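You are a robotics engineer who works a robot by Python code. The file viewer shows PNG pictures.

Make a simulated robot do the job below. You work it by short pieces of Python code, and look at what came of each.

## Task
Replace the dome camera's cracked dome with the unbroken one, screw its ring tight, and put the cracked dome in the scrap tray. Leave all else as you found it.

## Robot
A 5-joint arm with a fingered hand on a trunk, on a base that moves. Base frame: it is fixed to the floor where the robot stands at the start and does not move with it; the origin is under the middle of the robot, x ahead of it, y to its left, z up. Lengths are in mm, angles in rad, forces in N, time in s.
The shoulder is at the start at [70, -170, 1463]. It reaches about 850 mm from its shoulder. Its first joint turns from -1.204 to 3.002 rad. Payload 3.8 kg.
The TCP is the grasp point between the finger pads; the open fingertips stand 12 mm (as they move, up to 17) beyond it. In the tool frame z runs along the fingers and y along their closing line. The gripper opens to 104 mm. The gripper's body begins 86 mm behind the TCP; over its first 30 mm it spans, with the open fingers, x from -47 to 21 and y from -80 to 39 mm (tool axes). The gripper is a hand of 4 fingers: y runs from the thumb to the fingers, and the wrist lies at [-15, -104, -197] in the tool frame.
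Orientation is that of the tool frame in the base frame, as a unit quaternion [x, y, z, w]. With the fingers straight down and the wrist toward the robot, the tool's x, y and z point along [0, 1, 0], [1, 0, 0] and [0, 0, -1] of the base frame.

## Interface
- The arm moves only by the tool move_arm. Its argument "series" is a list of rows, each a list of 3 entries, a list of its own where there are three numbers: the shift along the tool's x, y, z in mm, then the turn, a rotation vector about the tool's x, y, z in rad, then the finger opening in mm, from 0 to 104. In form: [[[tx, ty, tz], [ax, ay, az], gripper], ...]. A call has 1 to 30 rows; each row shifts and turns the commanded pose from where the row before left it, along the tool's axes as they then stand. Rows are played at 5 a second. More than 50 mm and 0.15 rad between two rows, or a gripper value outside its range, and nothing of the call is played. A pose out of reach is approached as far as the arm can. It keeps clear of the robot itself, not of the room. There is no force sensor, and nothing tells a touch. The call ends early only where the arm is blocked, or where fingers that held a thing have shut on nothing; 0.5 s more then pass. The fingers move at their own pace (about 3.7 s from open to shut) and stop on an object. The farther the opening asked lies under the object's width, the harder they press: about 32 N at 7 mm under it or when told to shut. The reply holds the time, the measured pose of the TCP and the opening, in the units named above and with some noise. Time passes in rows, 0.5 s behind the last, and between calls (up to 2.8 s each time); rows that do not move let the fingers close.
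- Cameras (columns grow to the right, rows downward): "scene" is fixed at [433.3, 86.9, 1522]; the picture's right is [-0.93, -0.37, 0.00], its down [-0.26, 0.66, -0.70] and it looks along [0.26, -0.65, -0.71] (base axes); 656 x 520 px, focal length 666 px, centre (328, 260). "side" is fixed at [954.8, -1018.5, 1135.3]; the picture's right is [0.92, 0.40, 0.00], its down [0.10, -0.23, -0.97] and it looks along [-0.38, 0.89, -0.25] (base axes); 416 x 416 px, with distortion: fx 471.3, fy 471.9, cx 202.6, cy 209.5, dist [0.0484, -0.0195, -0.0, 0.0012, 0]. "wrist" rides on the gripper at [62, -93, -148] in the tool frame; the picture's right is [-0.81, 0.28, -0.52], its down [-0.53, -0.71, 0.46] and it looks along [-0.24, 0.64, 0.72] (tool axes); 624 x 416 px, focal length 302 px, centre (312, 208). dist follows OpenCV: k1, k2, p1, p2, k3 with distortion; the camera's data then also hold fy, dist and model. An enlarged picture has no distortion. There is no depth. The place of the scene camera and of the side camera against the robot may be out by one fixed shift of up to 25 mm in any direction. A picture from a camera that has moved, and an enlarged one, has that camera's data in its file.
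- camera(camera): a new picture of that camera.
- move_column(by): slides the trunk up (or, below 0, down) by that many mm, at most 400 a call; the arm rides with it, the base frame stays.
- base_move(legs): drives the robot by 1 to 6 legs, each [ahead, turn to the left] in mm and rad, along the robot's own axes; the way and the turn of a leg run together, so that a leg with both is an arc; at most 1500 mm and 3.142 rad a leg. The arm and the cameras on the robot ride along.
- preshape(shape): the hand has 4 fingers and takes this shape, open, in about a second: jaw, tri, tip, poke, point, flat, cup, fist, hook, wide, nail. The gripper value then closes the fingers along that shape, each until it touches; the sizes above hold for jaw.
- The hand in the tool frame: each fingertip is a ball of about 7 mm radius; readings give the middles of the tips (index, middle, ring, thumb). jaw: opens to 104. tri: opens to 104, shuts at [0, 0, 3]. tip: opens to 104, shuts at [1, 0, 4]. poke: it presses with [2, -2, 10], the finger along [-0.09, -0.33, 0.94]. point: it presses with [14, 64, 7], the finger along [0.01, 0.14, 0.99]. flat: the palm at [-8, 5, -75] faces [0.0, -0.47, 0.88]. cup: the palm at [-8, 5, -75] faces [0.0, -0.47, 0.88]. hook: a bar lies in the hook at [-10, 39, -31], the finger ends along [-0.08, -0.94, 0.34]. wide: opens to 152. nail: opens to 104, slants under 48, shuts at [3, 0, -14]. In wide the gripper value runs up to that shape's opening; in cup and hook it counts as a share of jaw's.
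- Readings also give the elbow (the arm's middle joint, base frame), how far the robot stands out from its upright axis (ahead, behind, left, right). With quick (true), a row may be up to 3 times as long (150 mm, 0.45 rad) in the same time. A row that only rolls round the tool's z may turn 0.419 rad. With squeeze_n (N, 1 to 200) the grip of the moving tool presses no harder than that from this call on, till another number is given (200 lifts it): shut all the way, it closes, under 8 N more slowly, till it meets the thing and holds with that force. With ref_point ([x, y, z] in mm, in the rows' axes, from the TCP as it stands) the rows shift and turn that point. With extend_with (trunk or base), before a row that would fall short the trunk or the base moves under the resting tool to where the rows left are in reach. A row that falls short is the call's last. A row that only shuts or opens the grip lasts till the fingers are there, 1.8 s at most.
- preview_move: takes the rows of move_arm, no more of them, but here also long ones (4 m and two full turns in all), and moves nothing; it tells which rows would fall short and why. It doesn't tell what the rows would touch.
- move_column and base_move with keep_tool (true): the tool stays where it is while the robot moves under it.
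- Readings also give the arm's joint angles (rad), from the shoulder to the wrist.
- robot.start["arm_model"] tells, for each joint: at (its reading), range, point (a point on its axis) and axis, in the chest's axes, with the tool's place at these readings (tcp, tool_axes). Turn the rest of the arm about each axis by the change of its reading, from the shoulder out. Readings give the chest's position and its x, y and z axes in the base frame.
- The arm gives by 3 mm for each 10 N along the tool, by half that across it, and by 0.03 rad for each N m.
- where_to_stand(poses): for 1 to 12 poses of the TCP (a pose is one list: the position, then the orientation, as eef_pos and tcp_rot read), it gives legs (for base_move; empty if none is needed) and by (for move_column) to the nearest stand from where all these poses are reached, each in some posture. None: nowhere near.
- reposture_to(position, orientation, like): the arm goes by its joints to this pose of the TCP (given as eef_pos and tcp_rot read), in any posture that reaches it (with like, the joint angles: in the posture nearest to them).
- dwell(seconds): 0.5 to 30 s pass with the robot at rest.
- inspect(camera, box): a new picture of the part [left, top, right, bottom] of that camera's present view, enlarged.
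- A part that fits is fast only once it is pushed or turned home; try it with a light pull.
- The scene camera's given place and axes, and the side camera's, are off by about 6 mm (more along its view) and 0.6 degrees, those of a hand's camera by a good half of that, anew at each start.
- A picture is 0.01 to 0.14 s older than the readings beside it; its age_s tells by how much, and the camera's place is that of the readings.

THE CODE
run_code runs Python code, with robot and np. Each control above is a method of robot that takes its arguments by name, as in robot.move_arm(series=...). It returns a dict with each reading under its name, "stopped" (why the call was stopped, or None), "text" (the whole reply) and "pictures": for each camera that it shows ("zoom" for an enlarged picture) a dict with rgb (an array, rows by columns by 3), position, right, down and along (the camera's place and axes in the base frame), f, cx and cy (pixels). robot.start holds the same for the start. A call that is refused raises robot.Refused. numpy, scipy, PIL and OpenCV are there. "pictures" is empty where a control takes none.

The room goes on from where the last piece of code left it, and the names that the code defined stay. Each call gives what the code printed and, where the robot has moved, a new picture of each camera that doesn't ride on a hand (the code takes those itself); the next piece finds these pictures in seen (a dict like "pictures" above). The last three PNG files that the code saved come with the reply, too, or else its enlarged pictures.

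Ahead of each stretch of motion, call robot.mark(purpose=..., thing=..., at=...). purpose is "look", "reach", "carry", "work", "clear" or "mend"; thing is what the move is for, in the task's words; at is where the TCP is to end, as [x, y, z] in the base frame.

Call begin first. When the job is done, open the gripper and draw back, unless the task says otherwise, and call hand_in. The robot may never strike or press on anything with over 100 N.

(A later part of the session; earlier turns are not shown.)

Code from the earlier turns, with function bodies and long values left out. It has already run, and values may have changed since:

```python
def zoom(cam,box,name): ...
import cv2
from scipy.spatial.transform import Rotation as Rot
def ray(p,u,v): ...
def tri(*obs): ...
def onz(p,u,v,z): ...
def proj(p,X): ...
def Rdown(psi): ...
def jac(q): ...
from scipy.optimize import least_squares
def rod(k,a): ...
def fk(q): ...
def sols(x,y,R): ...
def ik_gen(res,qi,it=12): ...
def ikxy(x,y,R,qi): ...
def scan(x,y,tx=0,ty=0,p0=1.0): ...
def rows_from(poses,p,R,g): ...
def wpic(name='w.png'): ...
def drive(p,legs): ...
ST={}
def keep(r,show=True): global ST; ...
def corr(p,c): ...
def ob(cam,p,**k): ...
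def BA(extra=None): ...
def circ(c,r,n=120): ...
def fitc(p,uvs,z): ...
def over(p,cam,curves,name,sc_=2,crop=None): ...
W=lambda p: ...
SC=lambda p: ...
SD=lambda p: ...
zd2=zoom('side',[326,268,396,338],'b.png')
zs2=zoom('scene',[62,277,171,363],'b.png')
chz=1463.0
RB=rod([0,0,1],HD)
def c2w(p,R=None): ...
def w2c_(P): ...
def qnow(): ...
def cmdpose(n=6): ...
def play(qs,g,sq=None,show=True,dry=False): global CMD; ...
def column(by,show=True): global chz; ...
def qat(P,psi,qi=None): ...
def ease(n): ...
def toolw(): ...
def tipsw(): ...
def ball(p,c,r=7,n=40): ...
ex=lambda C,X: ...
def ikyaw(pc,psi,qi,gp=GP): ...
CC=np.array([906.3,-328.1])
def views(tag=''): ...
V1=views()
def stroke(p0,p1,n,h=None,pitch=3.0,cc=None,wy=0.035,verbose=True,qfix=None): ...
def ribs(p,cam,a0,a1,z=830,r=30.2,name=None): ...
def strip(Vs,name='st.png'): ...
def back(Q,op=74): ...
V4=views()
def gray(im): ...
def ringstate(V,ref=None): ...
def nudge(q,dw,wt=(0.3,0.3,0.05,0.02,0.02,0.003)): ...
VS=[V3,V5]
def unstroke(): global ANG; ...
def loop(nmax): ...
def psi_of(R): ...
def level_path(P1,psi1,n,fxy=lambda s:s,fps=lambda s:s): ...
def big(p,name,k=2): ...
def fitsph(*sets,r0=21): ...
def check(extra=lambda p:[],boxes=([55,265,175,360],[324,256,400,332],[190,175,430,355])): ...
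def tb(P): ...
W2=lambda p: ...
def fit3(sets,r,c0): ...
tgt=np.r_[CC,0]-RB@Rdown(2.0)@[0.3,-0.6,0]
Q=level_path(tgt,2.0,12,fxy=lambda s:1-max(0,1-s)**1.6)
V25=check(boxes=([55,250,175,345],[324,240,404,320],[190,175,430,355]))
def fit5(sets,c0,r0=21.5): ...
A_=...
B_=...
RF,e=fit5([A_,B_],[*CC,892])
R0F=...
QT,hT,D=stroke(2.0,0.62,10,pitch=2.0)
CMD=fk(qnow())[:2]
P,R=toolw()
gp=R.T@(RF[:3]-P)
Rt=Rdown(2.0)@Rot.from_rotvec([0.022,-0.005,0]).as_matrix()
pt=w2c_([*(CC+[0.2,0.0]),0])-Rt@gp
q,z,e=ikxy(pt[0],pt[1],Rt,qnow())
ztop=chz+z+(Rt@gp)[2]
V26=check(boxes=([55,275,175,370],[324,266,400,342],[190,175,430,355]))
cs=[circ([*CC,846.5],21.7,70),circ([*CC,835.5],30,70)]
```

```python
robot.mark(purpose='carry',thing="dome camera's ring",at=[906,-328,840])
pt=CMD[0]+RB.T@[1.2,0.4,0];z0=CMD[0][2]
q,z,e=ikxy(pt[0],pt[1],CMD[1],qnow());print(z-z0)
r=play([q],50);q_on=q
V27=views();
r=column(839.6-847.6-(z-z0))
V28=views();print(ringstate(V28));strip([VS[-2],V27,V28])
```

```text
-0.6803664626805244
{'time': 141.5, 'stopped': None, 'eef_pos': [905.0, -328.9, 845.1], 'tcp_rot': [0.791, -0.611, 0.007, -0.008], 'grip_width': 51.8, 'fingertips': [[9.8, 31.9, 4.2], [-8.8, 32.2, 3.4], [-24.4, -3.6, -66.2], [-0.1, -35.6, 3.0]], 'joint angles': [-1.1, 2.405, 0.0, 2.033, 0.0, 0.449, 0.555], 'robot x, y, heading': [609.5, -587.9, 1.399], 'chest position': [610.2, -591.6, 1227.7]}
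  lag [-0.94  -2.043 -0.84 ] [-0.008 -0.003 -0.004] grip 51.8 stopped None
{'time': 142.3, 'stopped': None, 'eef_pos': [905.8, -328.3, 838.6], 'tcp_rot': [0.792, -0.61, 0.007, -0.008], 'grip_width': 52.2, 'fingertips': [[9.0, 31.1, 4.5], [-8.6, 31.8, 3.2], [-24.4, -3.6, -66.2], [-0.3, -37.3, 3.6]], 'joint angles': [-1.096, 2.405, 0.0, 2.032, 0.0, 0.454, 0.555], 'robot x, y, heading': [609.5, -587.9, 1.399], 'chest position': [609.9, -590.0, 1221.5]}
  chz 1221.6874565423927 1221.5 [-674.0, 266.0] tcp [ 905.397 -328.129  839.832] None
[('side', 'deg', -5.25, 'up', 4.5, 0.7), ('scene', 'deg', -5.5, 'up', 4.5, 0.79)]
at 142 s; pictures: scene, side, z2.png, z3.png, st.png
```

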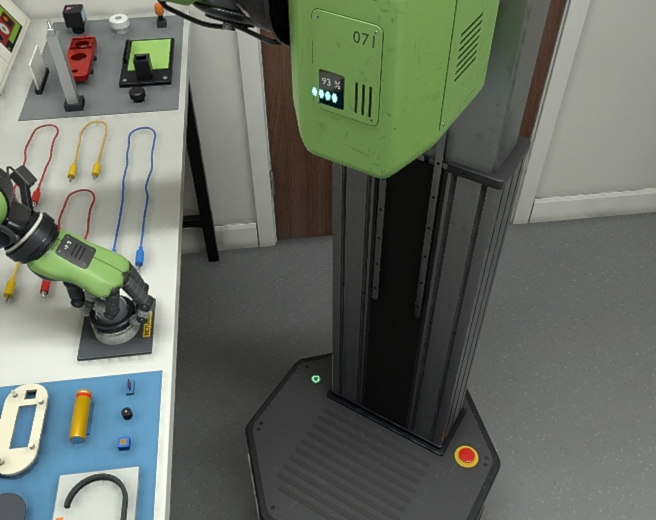

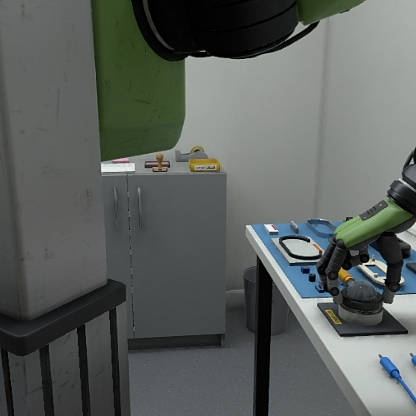

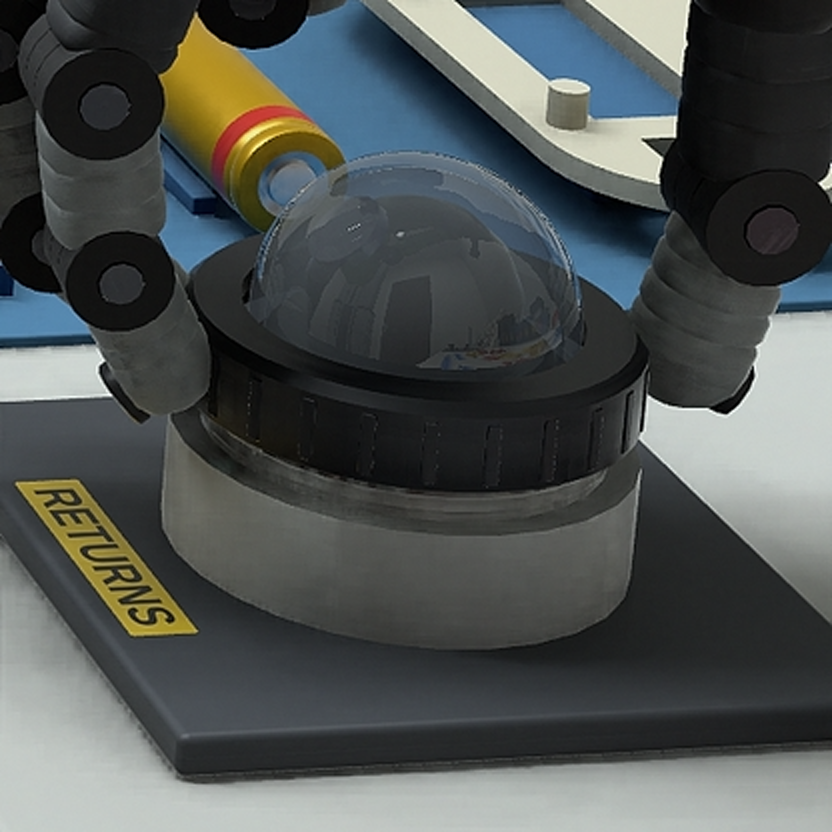

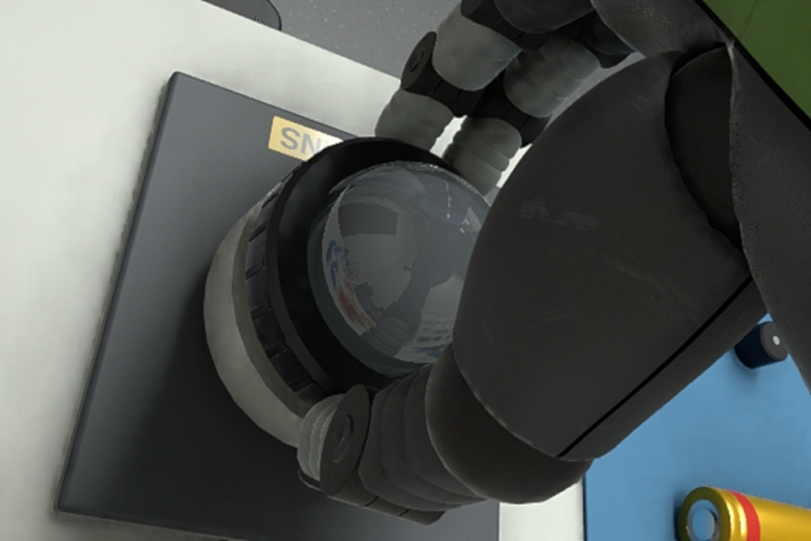

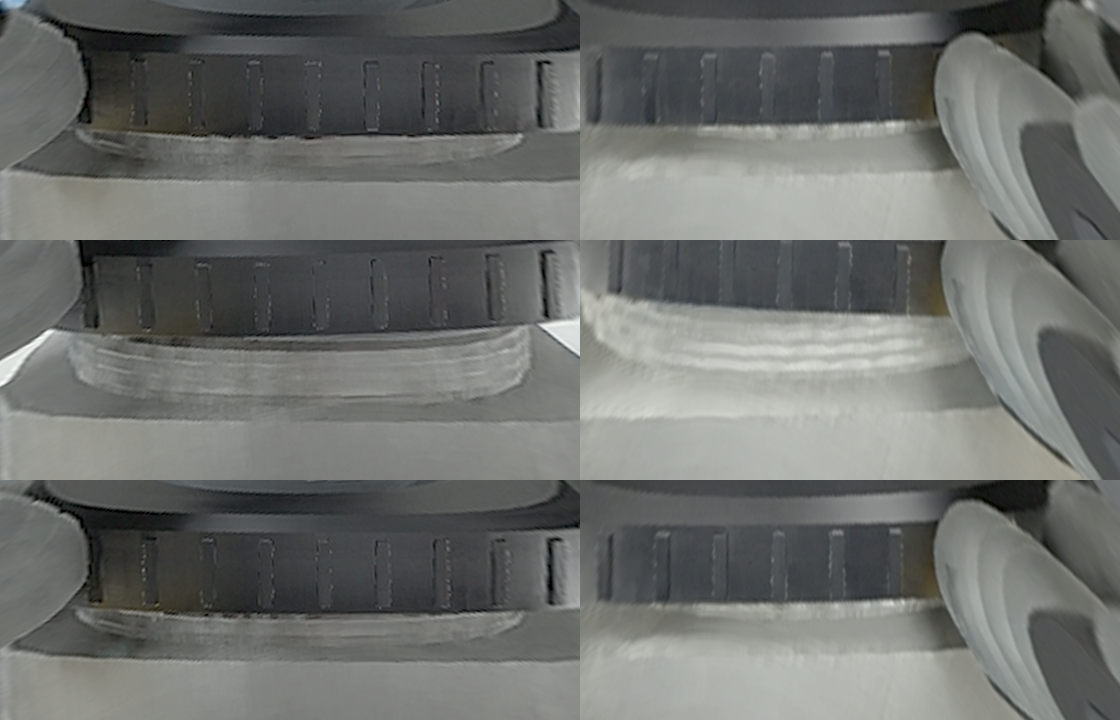

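```python
P,R=cmdpose();Pc,Rc=c2w(*CMD);Pm,Rm=toolw()
print('cmd',P,'mine',Pc,'joints',Pm,Rot.from_matrix(R@Rc.T).as_rotvec(),Rot.from_matrix(Rm@Rc.T).as_rotvec())
CMD=(w2c_((P+Pc+Pm)/3),RB.T@R)
Q1,h1,D=stroke(2.0,0.62,10,h=-383,pitch=2.0)
robot.mark(purpose='work',thing="dome camera's ring",at=[906,-328,838])
r=play(Q1[1:],50,sq=25)
TS=[views()];TANG=1.38
def rs2(V,ref=None):
    ref=V1 if ref is None else ref;out=[]
    for i,cam,a0,a1,x0,x1,y0,y1 in ((1,'side',-160,-15,135,300,84,168),(0,'scene',80,215,300,420,66,154)):
        A=gray(ribs(ref[i],cam,a0,a1));B=gray(ribs(V[i],cam,a0,a1))
        hp=lambda X:X-cv2.GaussianBlur(X,(0,0),6)
        M=cv2.matchTemplate(hp(B)[:y1+20,x0-31:x1+31],hp(A)[y0:y1,x0:x1],cv2.TM_CCOEFF_NORMED)
        _,mx,_,l=cv2.minMaxLoc(M);out.append((cam,'deg',(l[0]-31)/4,'up',(y0-l[1])/8,round(mx,2)))
    return out
print(rs2(V4),rs2(TS[-1]));strip([V1,V28,TS[-1]])
```

```text
cmd [ 905.148 -328.909  838.328] mine [ 906.383 -327.168  839.352] joints [ 905.397 -328.129  839.832] [-0.002 -0.004 -0.003] [-0.007 -0.    -0.003]
(2.0, 0.62) h -383.0 grip [ 0.038  0.084  0.658  0.024 -0.007 -0.001] 
    min [-0.413 -0.662 -0.916 -0.008 -0.005 -0.   ] max [0.227 1.574 2.203 0.016 0.026 0.   ]
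{'time': 144.8, 'stopped': None, 'eef_pos': [907.8, -328.1, 837.4], 'tcp_rot': [-0.224, 0.974, -0.012, -0.007], 'grip_width': 52.2, 'fingertips': [[8.8, 33.2, 3.8], [-9.8, 33.2, 4.1], [-24.4, -3.6, -66.2], [0.4, -34.8, 3.8]], 'joint angles': [-0.967, 1.778, 0.0, 2.375, 0.0, -0.429, 1.276], 'robot x, y, heading': [609.5, -587.9, 1.399], 'chest position': [610.5, -589.5, 1221.9]}
  lag [ 0.1   -0.669 -1.001] [-0.004  0.003  0.003] grip 52.2 stopped None
[('side', 'deg', 2.5, 'up', 0.375, 0.93), ('scene', 'deg', 2.5, 'up', 0.5, 0.93)] [('side', 'deg', -6.5, 'up', 4.5, 0.91), ('scene', 'deg', -6.5, 'up', 4.5, 0.88)]
at 145 s; pictures: scene, side, z2.png, z3.png, st.png
```

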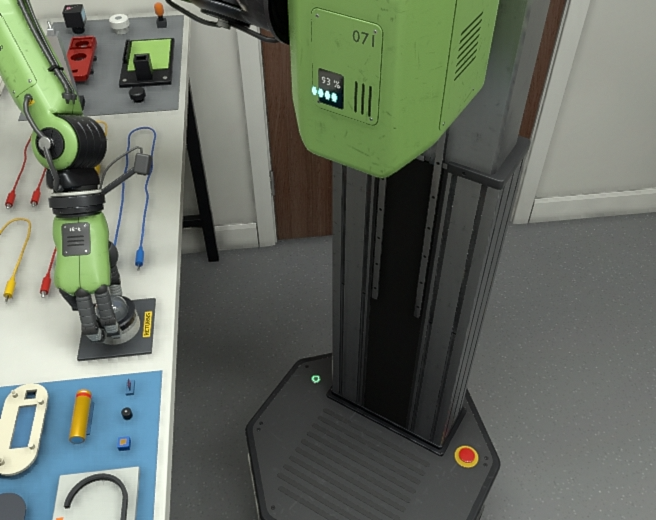

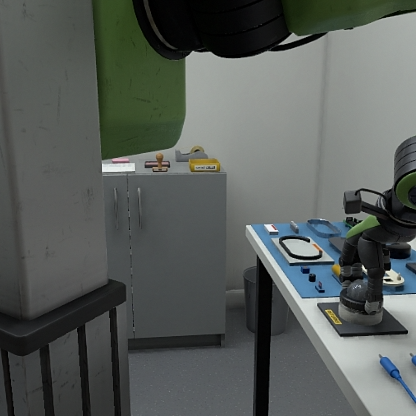

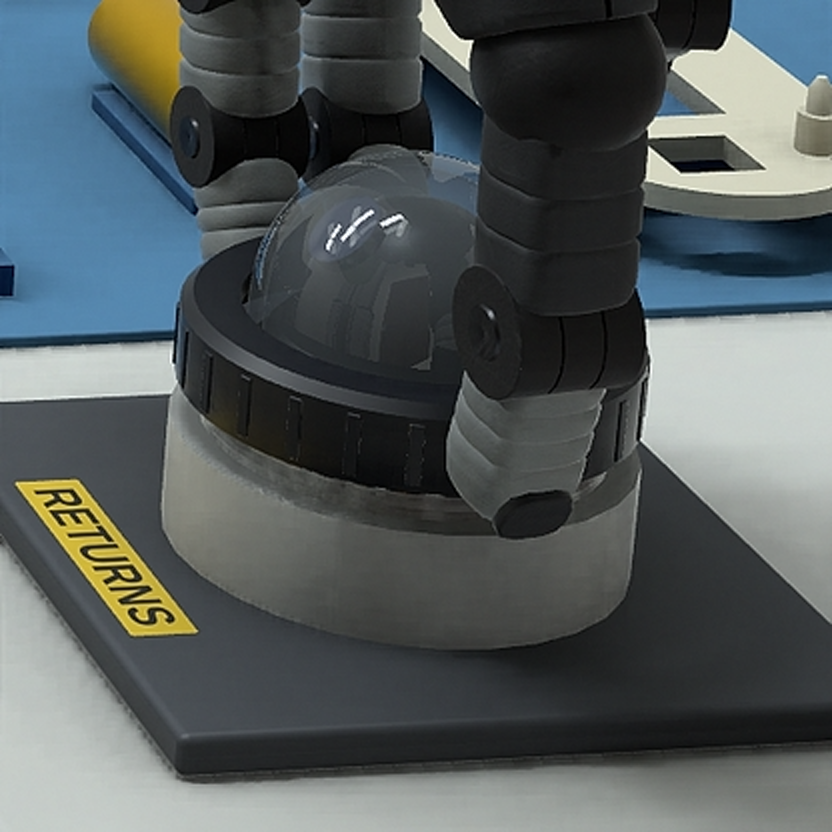

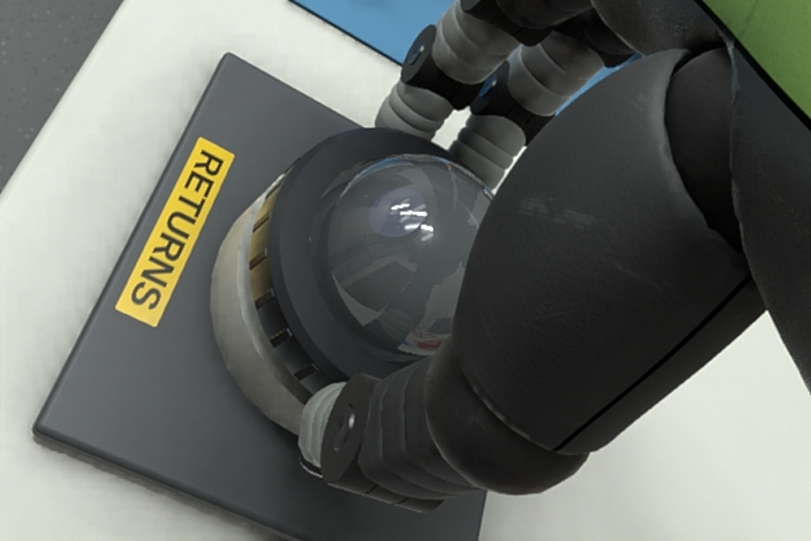

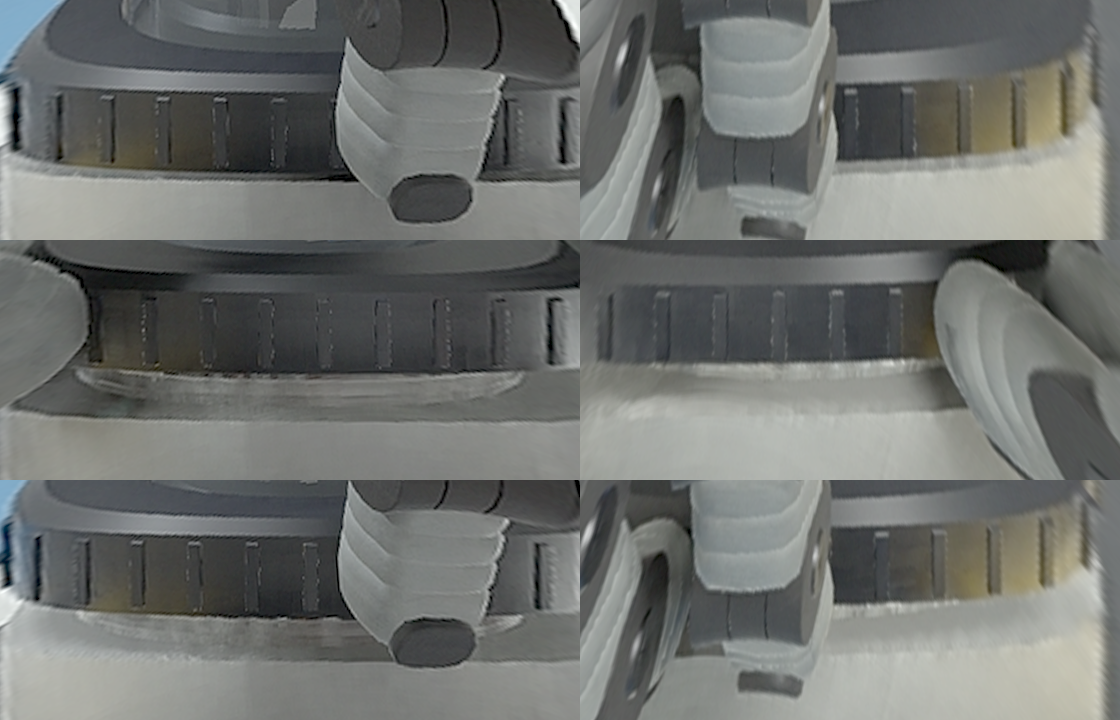

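```python
def tstroke():
    global TANG
    robot.mark(purpose='work',thing="dome camera's ring",at=[906,-328,round(chz+hT)])
    qs,g=back(QT,72)
    play(qs+list(QT[1:]),g+[50]*10,sq=32,show=False);TANG+=1.38
    TS.append(views());print(round(TANG,2),rs2(TS[-1]));strip([V1]+TS[-3:])
def tloop(n):
    for k in range(n):
        prev=rs2(TS[-1]);tstroke();now=rs2(TS[-1])
        du=np.mean([now[i][4]-prev[i][4] for i in (0,1)])
        if ST['stopped'] or not -0.7<du<-0.2: print('odd',du);return False
    return True
ok=tloop(4)
```

```text
lag [-0.104 -0.452 -0.318] [ 0.003  0.001 -0.003] grip 52.1 stopped None
2.76 [('side', 'deg', 3.75, 'up', 4.0, 0.93), ('scene', 'deg', 3.75, 'up', 4.25, 0.86)]
  lag [0.33  0.524 0.121] [ 0.004 -0.    -0.001] grip 51.8 stopped None
4.14 [('side', 'deg', -0.5, 'up', 3.625, 0.94), ('scene', 'deg', -0.5, 'up', 3.625, 0.9)]
  lag [ 0.537 -0.79  -1.084] [ 0.     0.    -0.001] grip 51.7 stopped None
5.52 [('side', 'deg', -4.75, 'up', 3.25, 0.93), ('scene', 'deg', -4.75, 'up', 3.125, 0.9)]
  lag [ 0.188  0.256 -0.127] [-0.001  0.002 -0.001] grip 51.6 stopped None
6.9 [('side', 'deg', 6.0, 'up', 2.75, 0.93), ('scene', 'deg', 5.75, 'up', 3.0, 0.82)]
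at 172 s; pictures: scene, side, z2.png, z3.png, st.png
```

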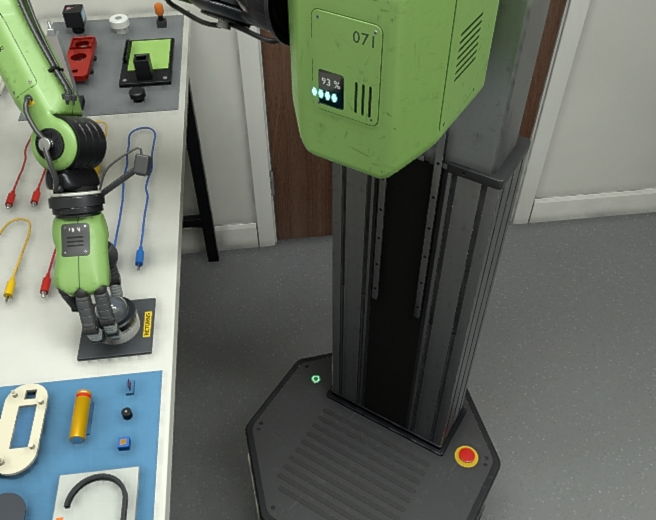

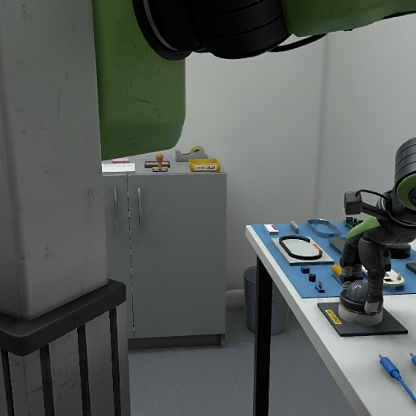

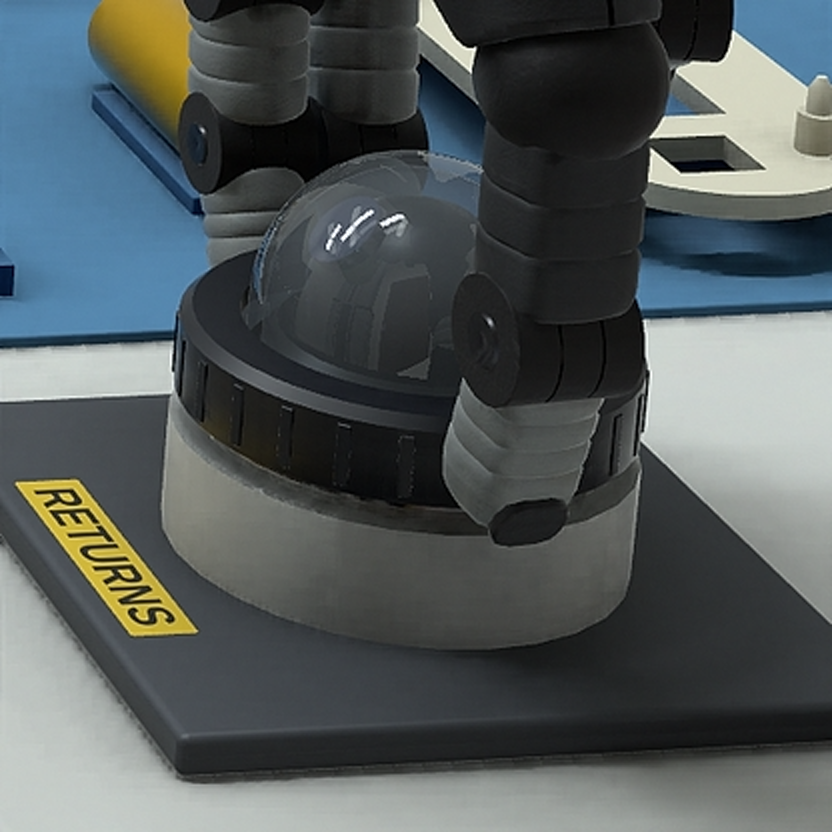

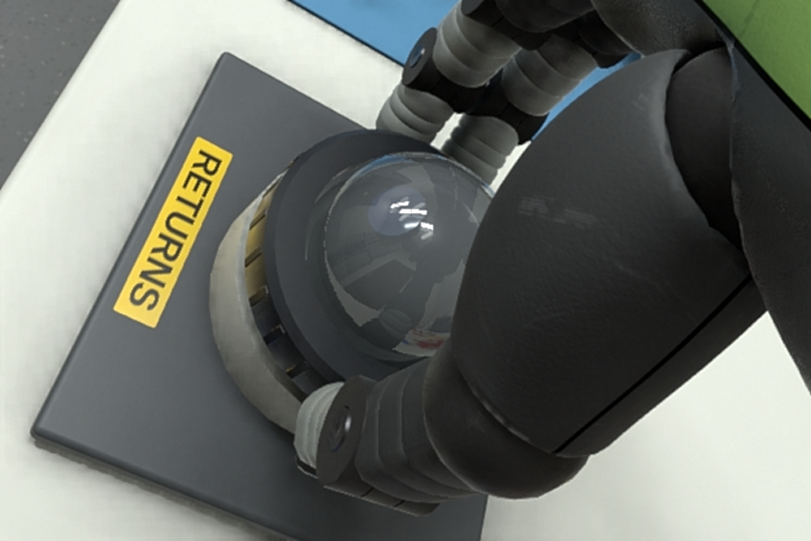

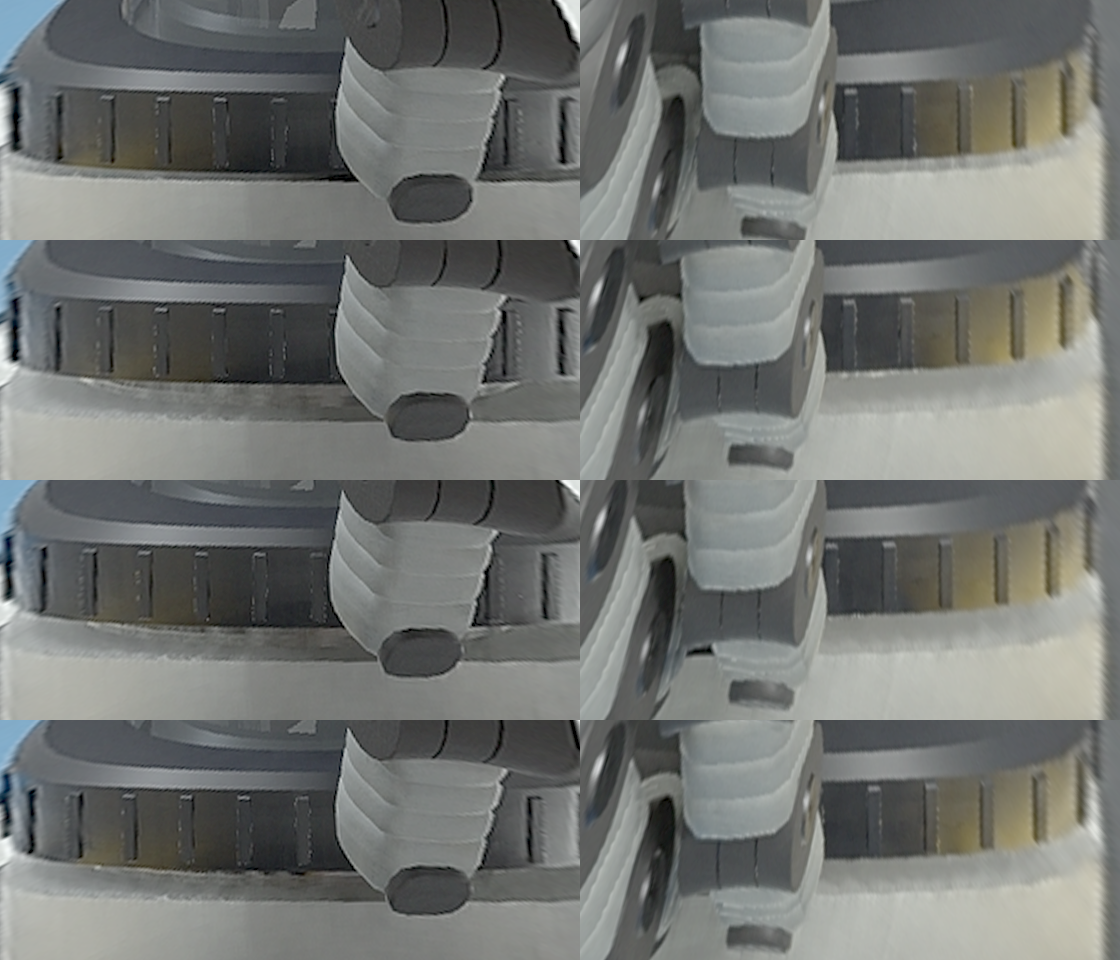

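```python
robot.mark(purpose='work',thing="dome camera's ring",at=[906,-328,834])
r=play([CMD],72,show=False)
r=column(-3,show=False)
qs,g=back(QT,72)
play(qs[1:]+list(QT[1:]),g[1:]+[50]*10,sq=32,show=False);TANG+=1.38
TS.append(views());print(round(TANG,2),rs2(TS[-1]))
ok=tloop(5)
```

```text
lag [ 0.708  0.528 -0.085] [-0.001 -0.001  0.001] grip 73.2 stopped None
  chz 1218.6874565423927 1220.6 [-671.0, 269.0] tcp [ 907.682 -327.999  834.422] None
  lag [ 1.058 -0.192 -0.975] [-0.002 -0.001  0.   ] grip 52.1 stopped None
8.28 [('side', 'deg', 2.25, 'up', 2.375, 0.93), ('scene', 'deg', 2.25, 'up', 2.375, 0.88)]
  lag [ 0.766  0.202 -0.42 ] [ 0.002 -0.002  0.001] grip 51.6 stopped None
9.66 [('side', 'deg', -1.5, 'up', 1.875, 0.93), ('scene', 'deg', -1.5, 'up', 1.875, 0.92)]
  lag [ 1.018  0.795 -0.445] [-0.001  0.001  0.002] grip 51.9 stopped None
11.04 [('side', 'deg', -4.5, 'up', 1.5, 0.92), ('scene', 'deg', -4.5, 'up', 1.375, 0.9)]
  lag [ 0.676  0.74  -0.115] [-0.002  0.001  0.   ] grip 51.9 stopped None
12.42 [('side', 'deg', 6.25, 'up', 1.0, 0.92), ('scene', 'deg', 6.25, 'up', 1.25, 0.83)]
  lag [ 0.584  0.451 -0.357] [-0.001  0.003 -0.002] grip 51.1 stopped None
13.8 [('side', 'deg', 2.5, 'up', 0.625, 0.94), ('scene', 'deg', 2.5, 'up', 0.625, 0.92)]
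  lag [-0.283  0.6    0.652] [-0.004  0.001  0.   ] grip 52.0 stopped None
15.18 [('side', 'deg', -1.25, 'up', 0.25, 0.92), ('scene', 'deg', -1.25, 'up', 0.125, 0.95)]
at 213 s; pictures: scene, side, z2.png, z3.png, st.png
```

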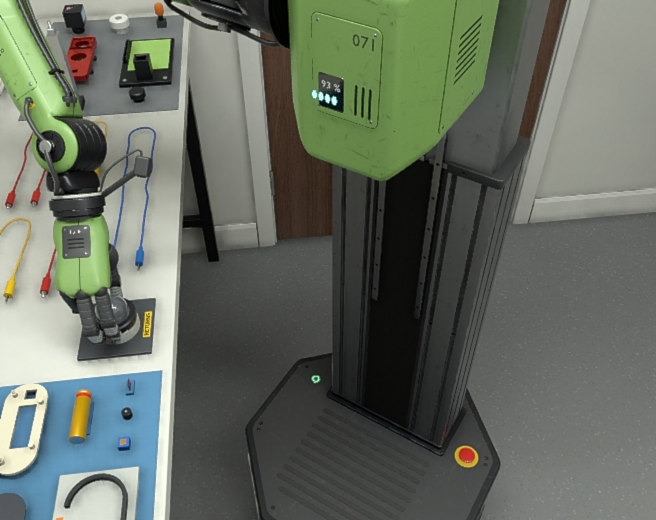

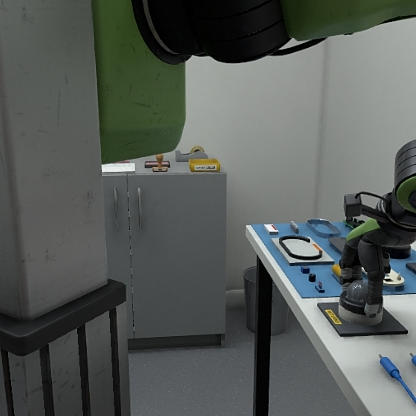

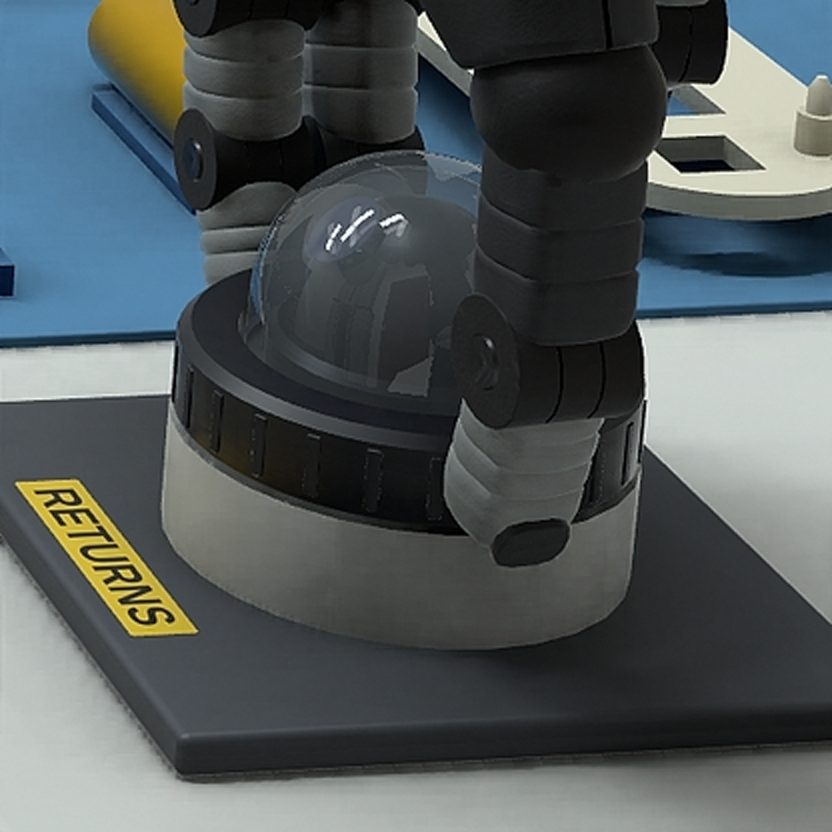

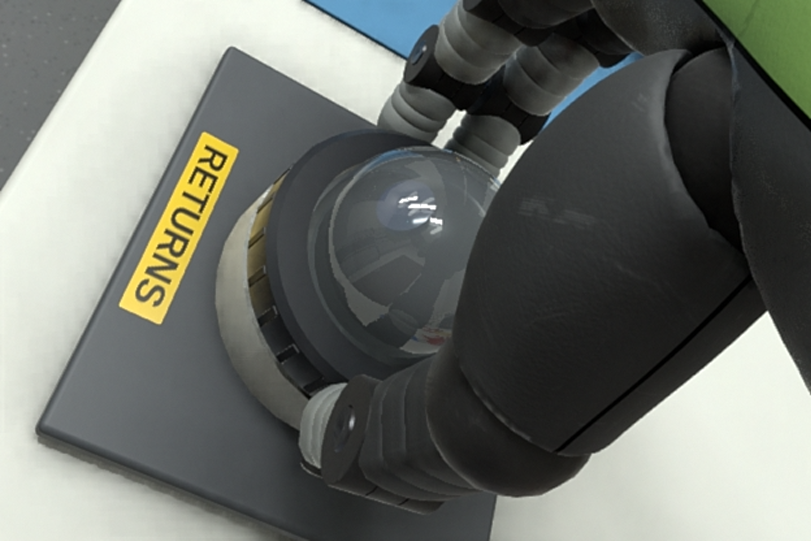

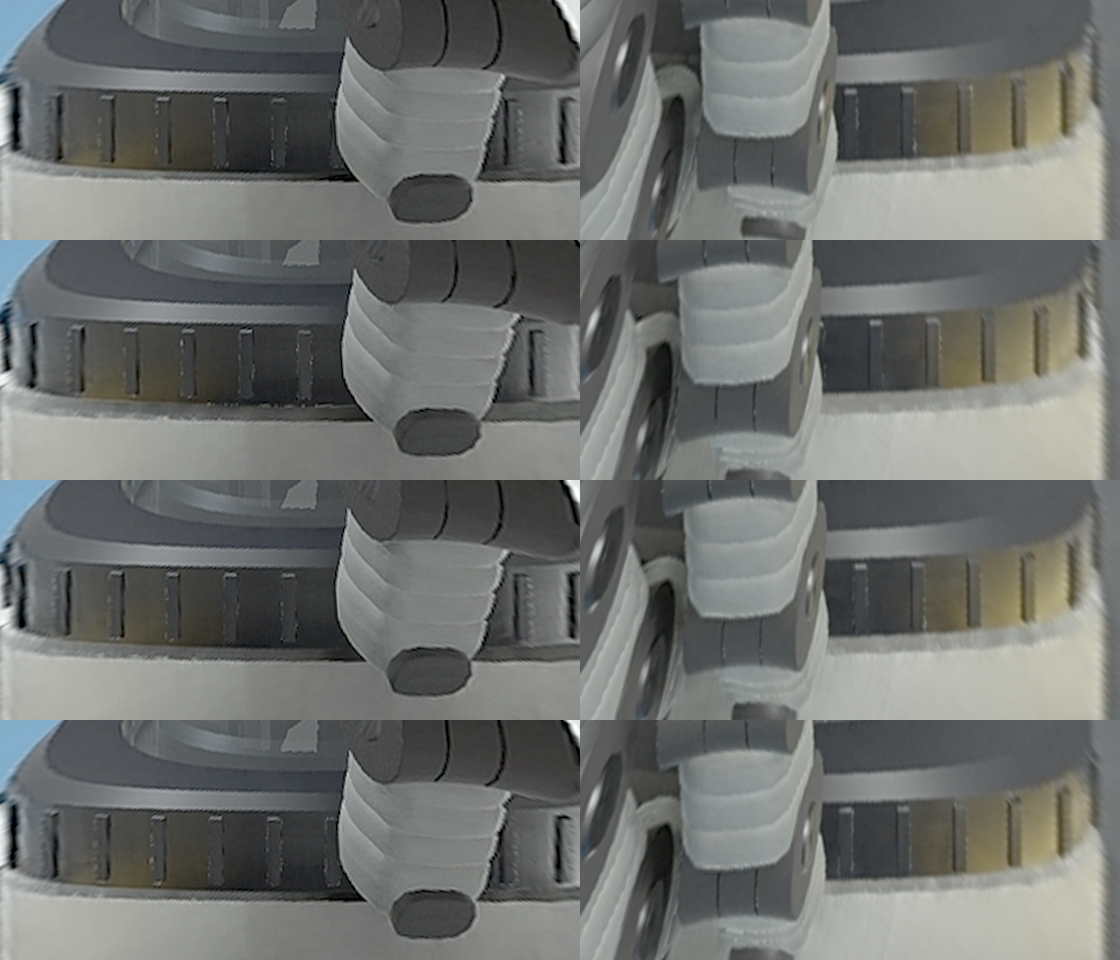

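```python
from scipy.interpolate import CubicSpline
spl=CubicSpline(np.linspace(0.62,2.0,11),QT[::-1])
robot.mark(purpose='work',thing="dome camera's ring",at=[906,-328,834])
up=[spl(p) for p in np.linspace(0.62,1.45,7)[1:]]
r=play([CMD]+up+[fk(up[-1])[:2]]+[spl(p) for p in (1.32,1.19,1.07,0.99,0.93)],[72]*7+[50]*6,sq=32)
F1=views();print(rs2(F1));strip([V1,TS[-1],F1])
```

```text
{'time': 217.5, 'stopped': None, 'eef_pos': [907.5, -327.4, 832.9], 'tcp_rot': [-0.37, 0.929, -0.016, 0.011], 'grip_width': 51.2, 'fingertips': [[8.8, 31.4, 4.0], [-9.1, 30.7, 3.8], [-25.3, -4.1, -65.3], [-1.1, -35.6, 3.0]], 'joint angles': [-0.984, 1.925, 0.0, 2.304, 0.0, -0.23, 1.134], 'robot x, y, heading': [609.5, -587.9, 1.399], 'chest position': [610.6, -590.5, 1218.7]}
  lag [0.183 1.698 1.234] [ 0.    -0.002 -0.001] grip 51.2 stopped None
[('side', 'deg', 1.0, 'up', 0.0, 0.95), ('scene', 'deg', 1.0, 'up', 0.0, 0.27)]
at 218 s; pictures: scene, side, z2.png, z3.png, st.png
```

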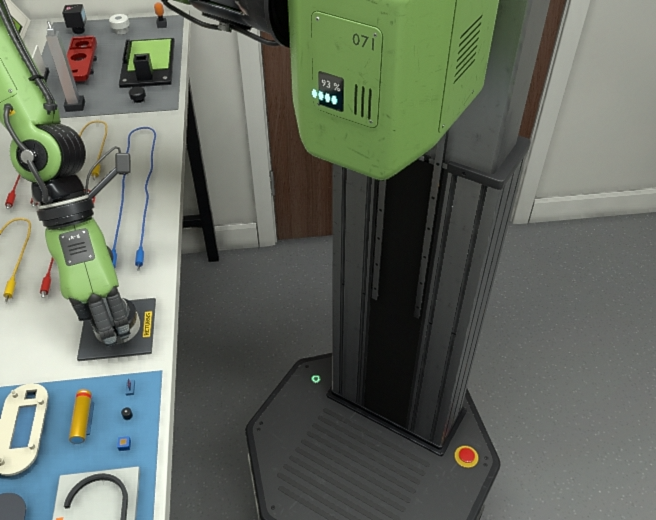

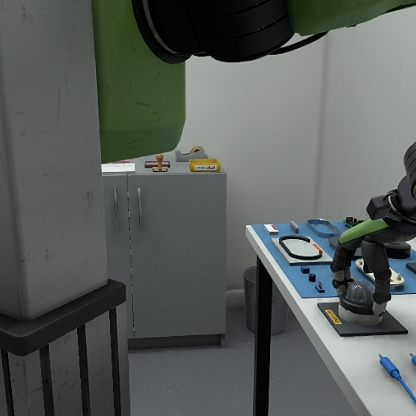

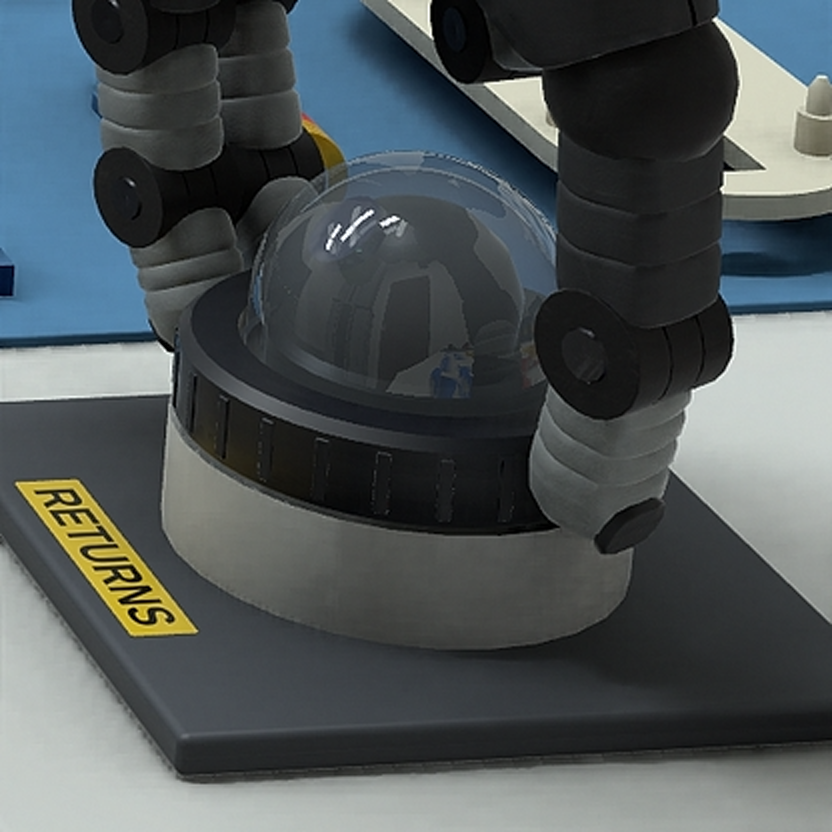

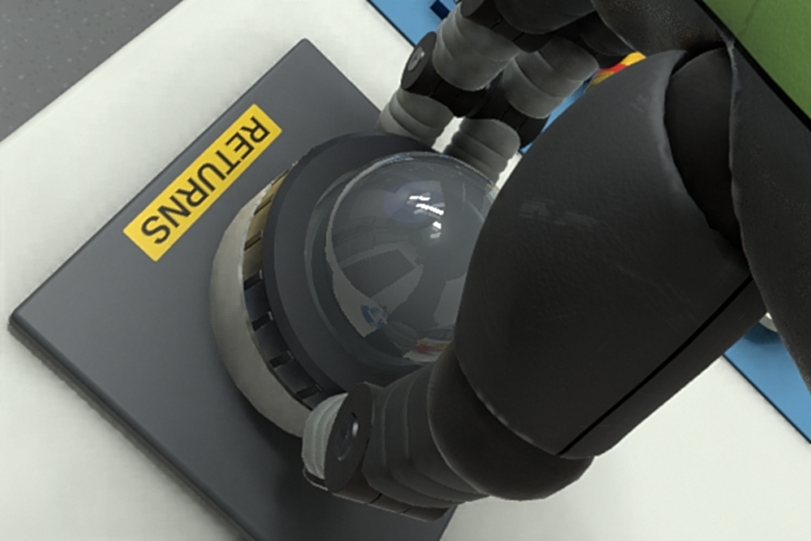

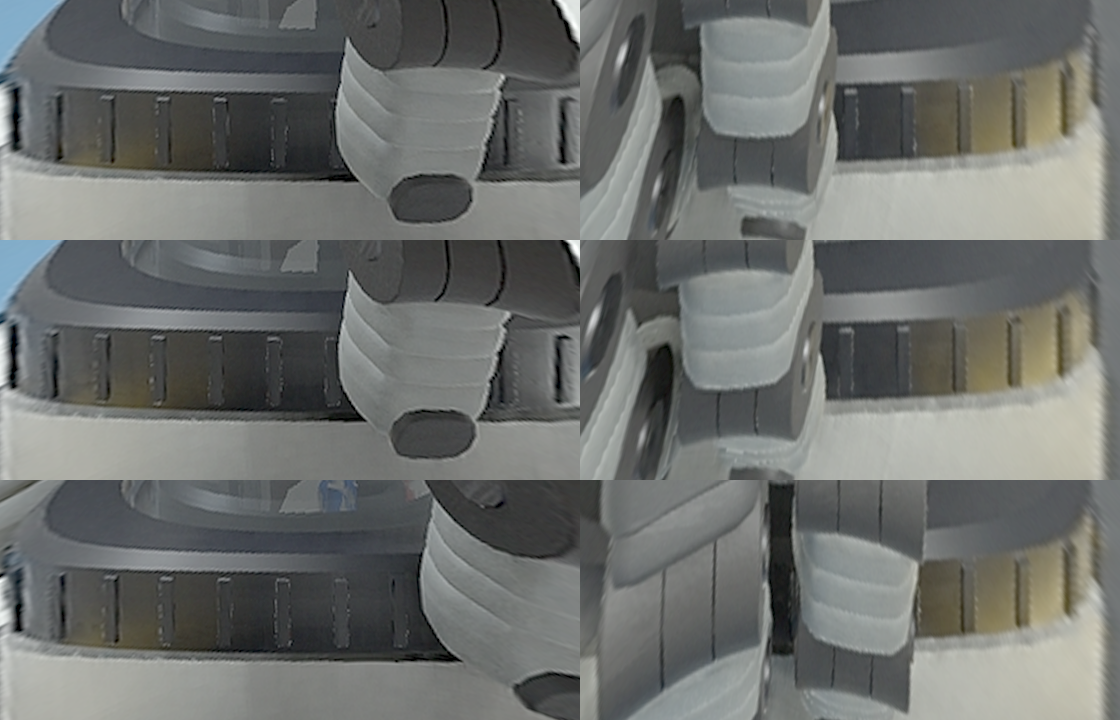

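```python
robot.mark(purpose='work',thing="dome camera's ring",at=[906,-328,834])
r=play([spl(p) for p in (0.89,0.85,0.81)],50)
F2=views();print(rs2(F2));strip([V1,F1,F2])
```

```text
{'time': 218.6, 'stopped': None, 'eef_pos': [906.4, -326.8, 834.1], 'tcp_rot': [-0.315, 0.949, -0.015, 0.006], 'grip_width': 52.2, 'fingertips': [[8.7, 32.4, 4.9], [-9.1, 31.8, 3.6], [-25.3, -4.1, -65.3], [0.0, -35.3, 3.5]], 'joint angles': [-0.976, 1.869, 0.0, 2.332, 0.0, -0.311, 1.189], 'robot x, y, heading': [609.5, -587.9, 1.399], 'chest position': [611.0, -590.7, 1218.6]}
  lag [0.899 1.721 0.734] [ 0.001 -0.002 -0.   ] grip 52.2 stopped None
[('side', 'deg', -5.5, 'up', 0.0, 0.92), ('scene', 'deg', -5.5, 'up', -0.125, 0.57)]
at 219 s; pictures: scene, side, z2.png, z3.png, st.png
```

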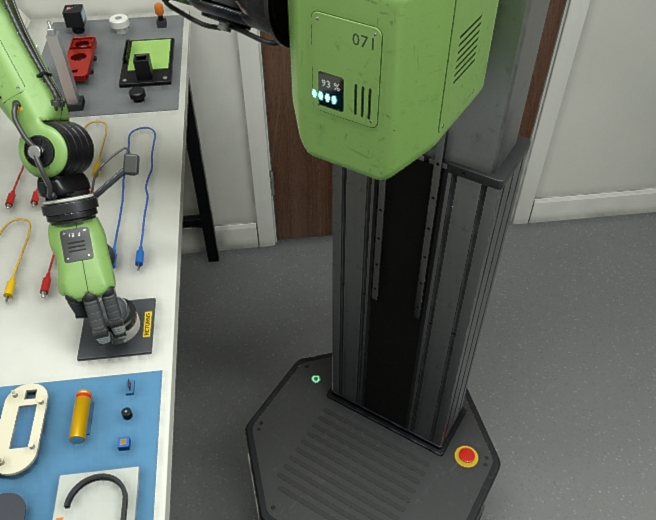

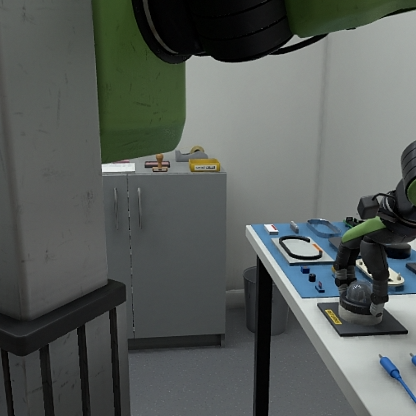

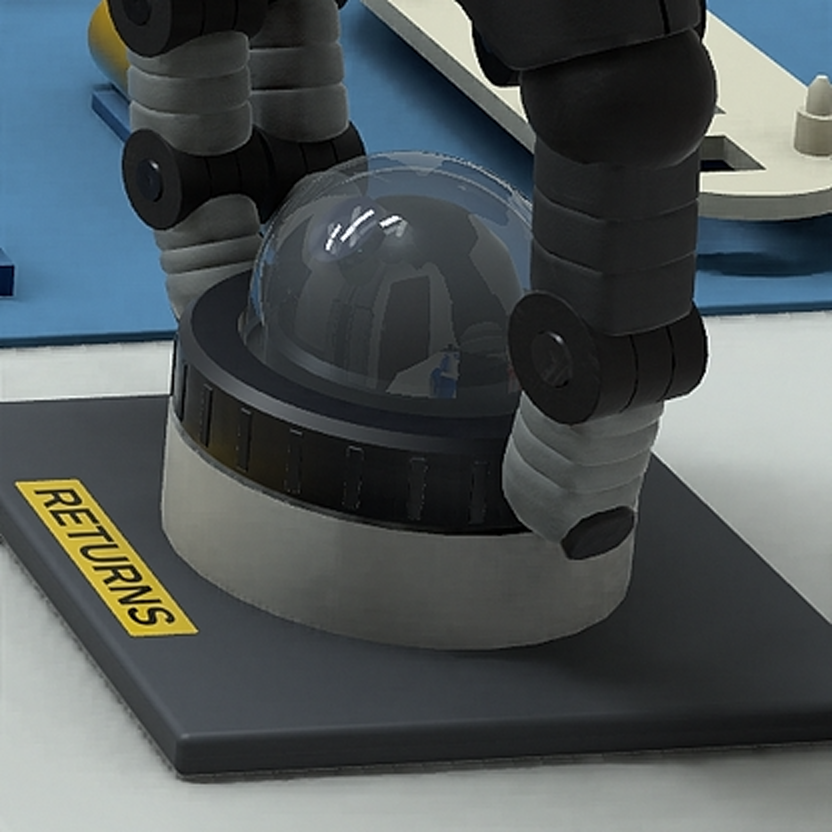

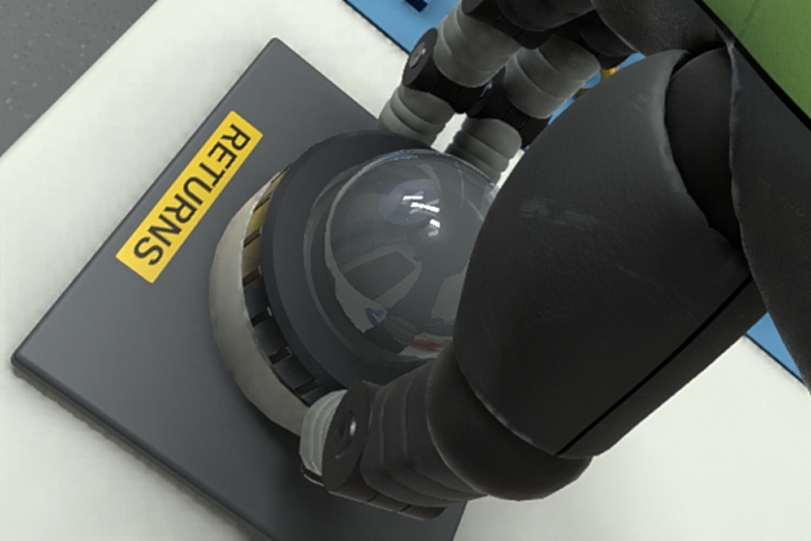

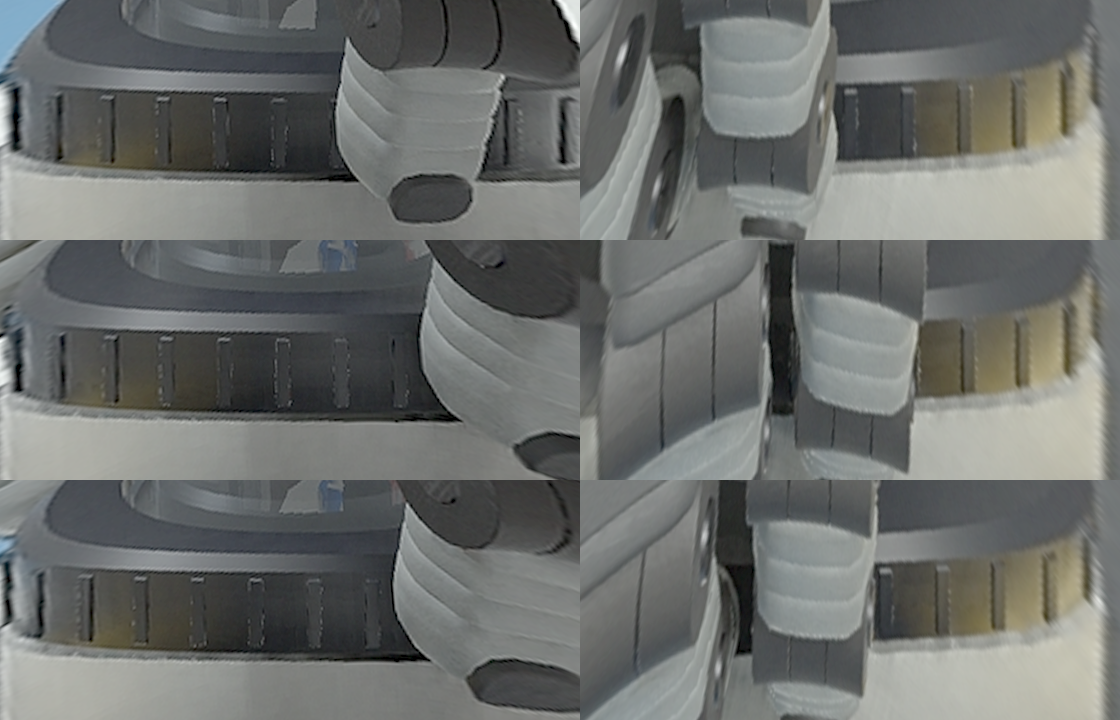

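```python
robot.mark(purpose='work',thing="dome camera's ring",at=[906,-328,834])
r=play([spl(p) for p in (0.76,0.71,0.665,0.62)],50)
F3=views();print(rs2(F3));strip([V1,F2,F3])
```

```text
{'time': 219.7, 'stopped': None, 'eef_pos': [906.9, -328.2, 834.8], 'tcp_rot': [-0.226, 0.974, -0.013, -0.012], 'grip_width': 51.5, 'fingertips': [[8.7, 32.4, 4.9], [-9.3, 32.6, 4.6], [-25.3, -4.1, -65.3], [-1.3, -33.7, 2.8]], 'joint angles': [-0.965, 1.791, 0.0, 2.37, 0.0, -0.421, 1.288], 'robot x, y, heading': [609.5, -587.9, 1.399], 'chest position': [610.6, -590.3, 1218.5]}
  lag [0.64  1.323 0.468] [-0.005 -0.001  0.006] grip 51.5 stopped None
[('side', 'deg', -0.75, 'up', 0.0, 0.93), ('scene', 'deg', -0.75, 'up', -0.125, 0.94)]
at 220 s; pictures: scene, side, z2.png, z3.png, st.png
```

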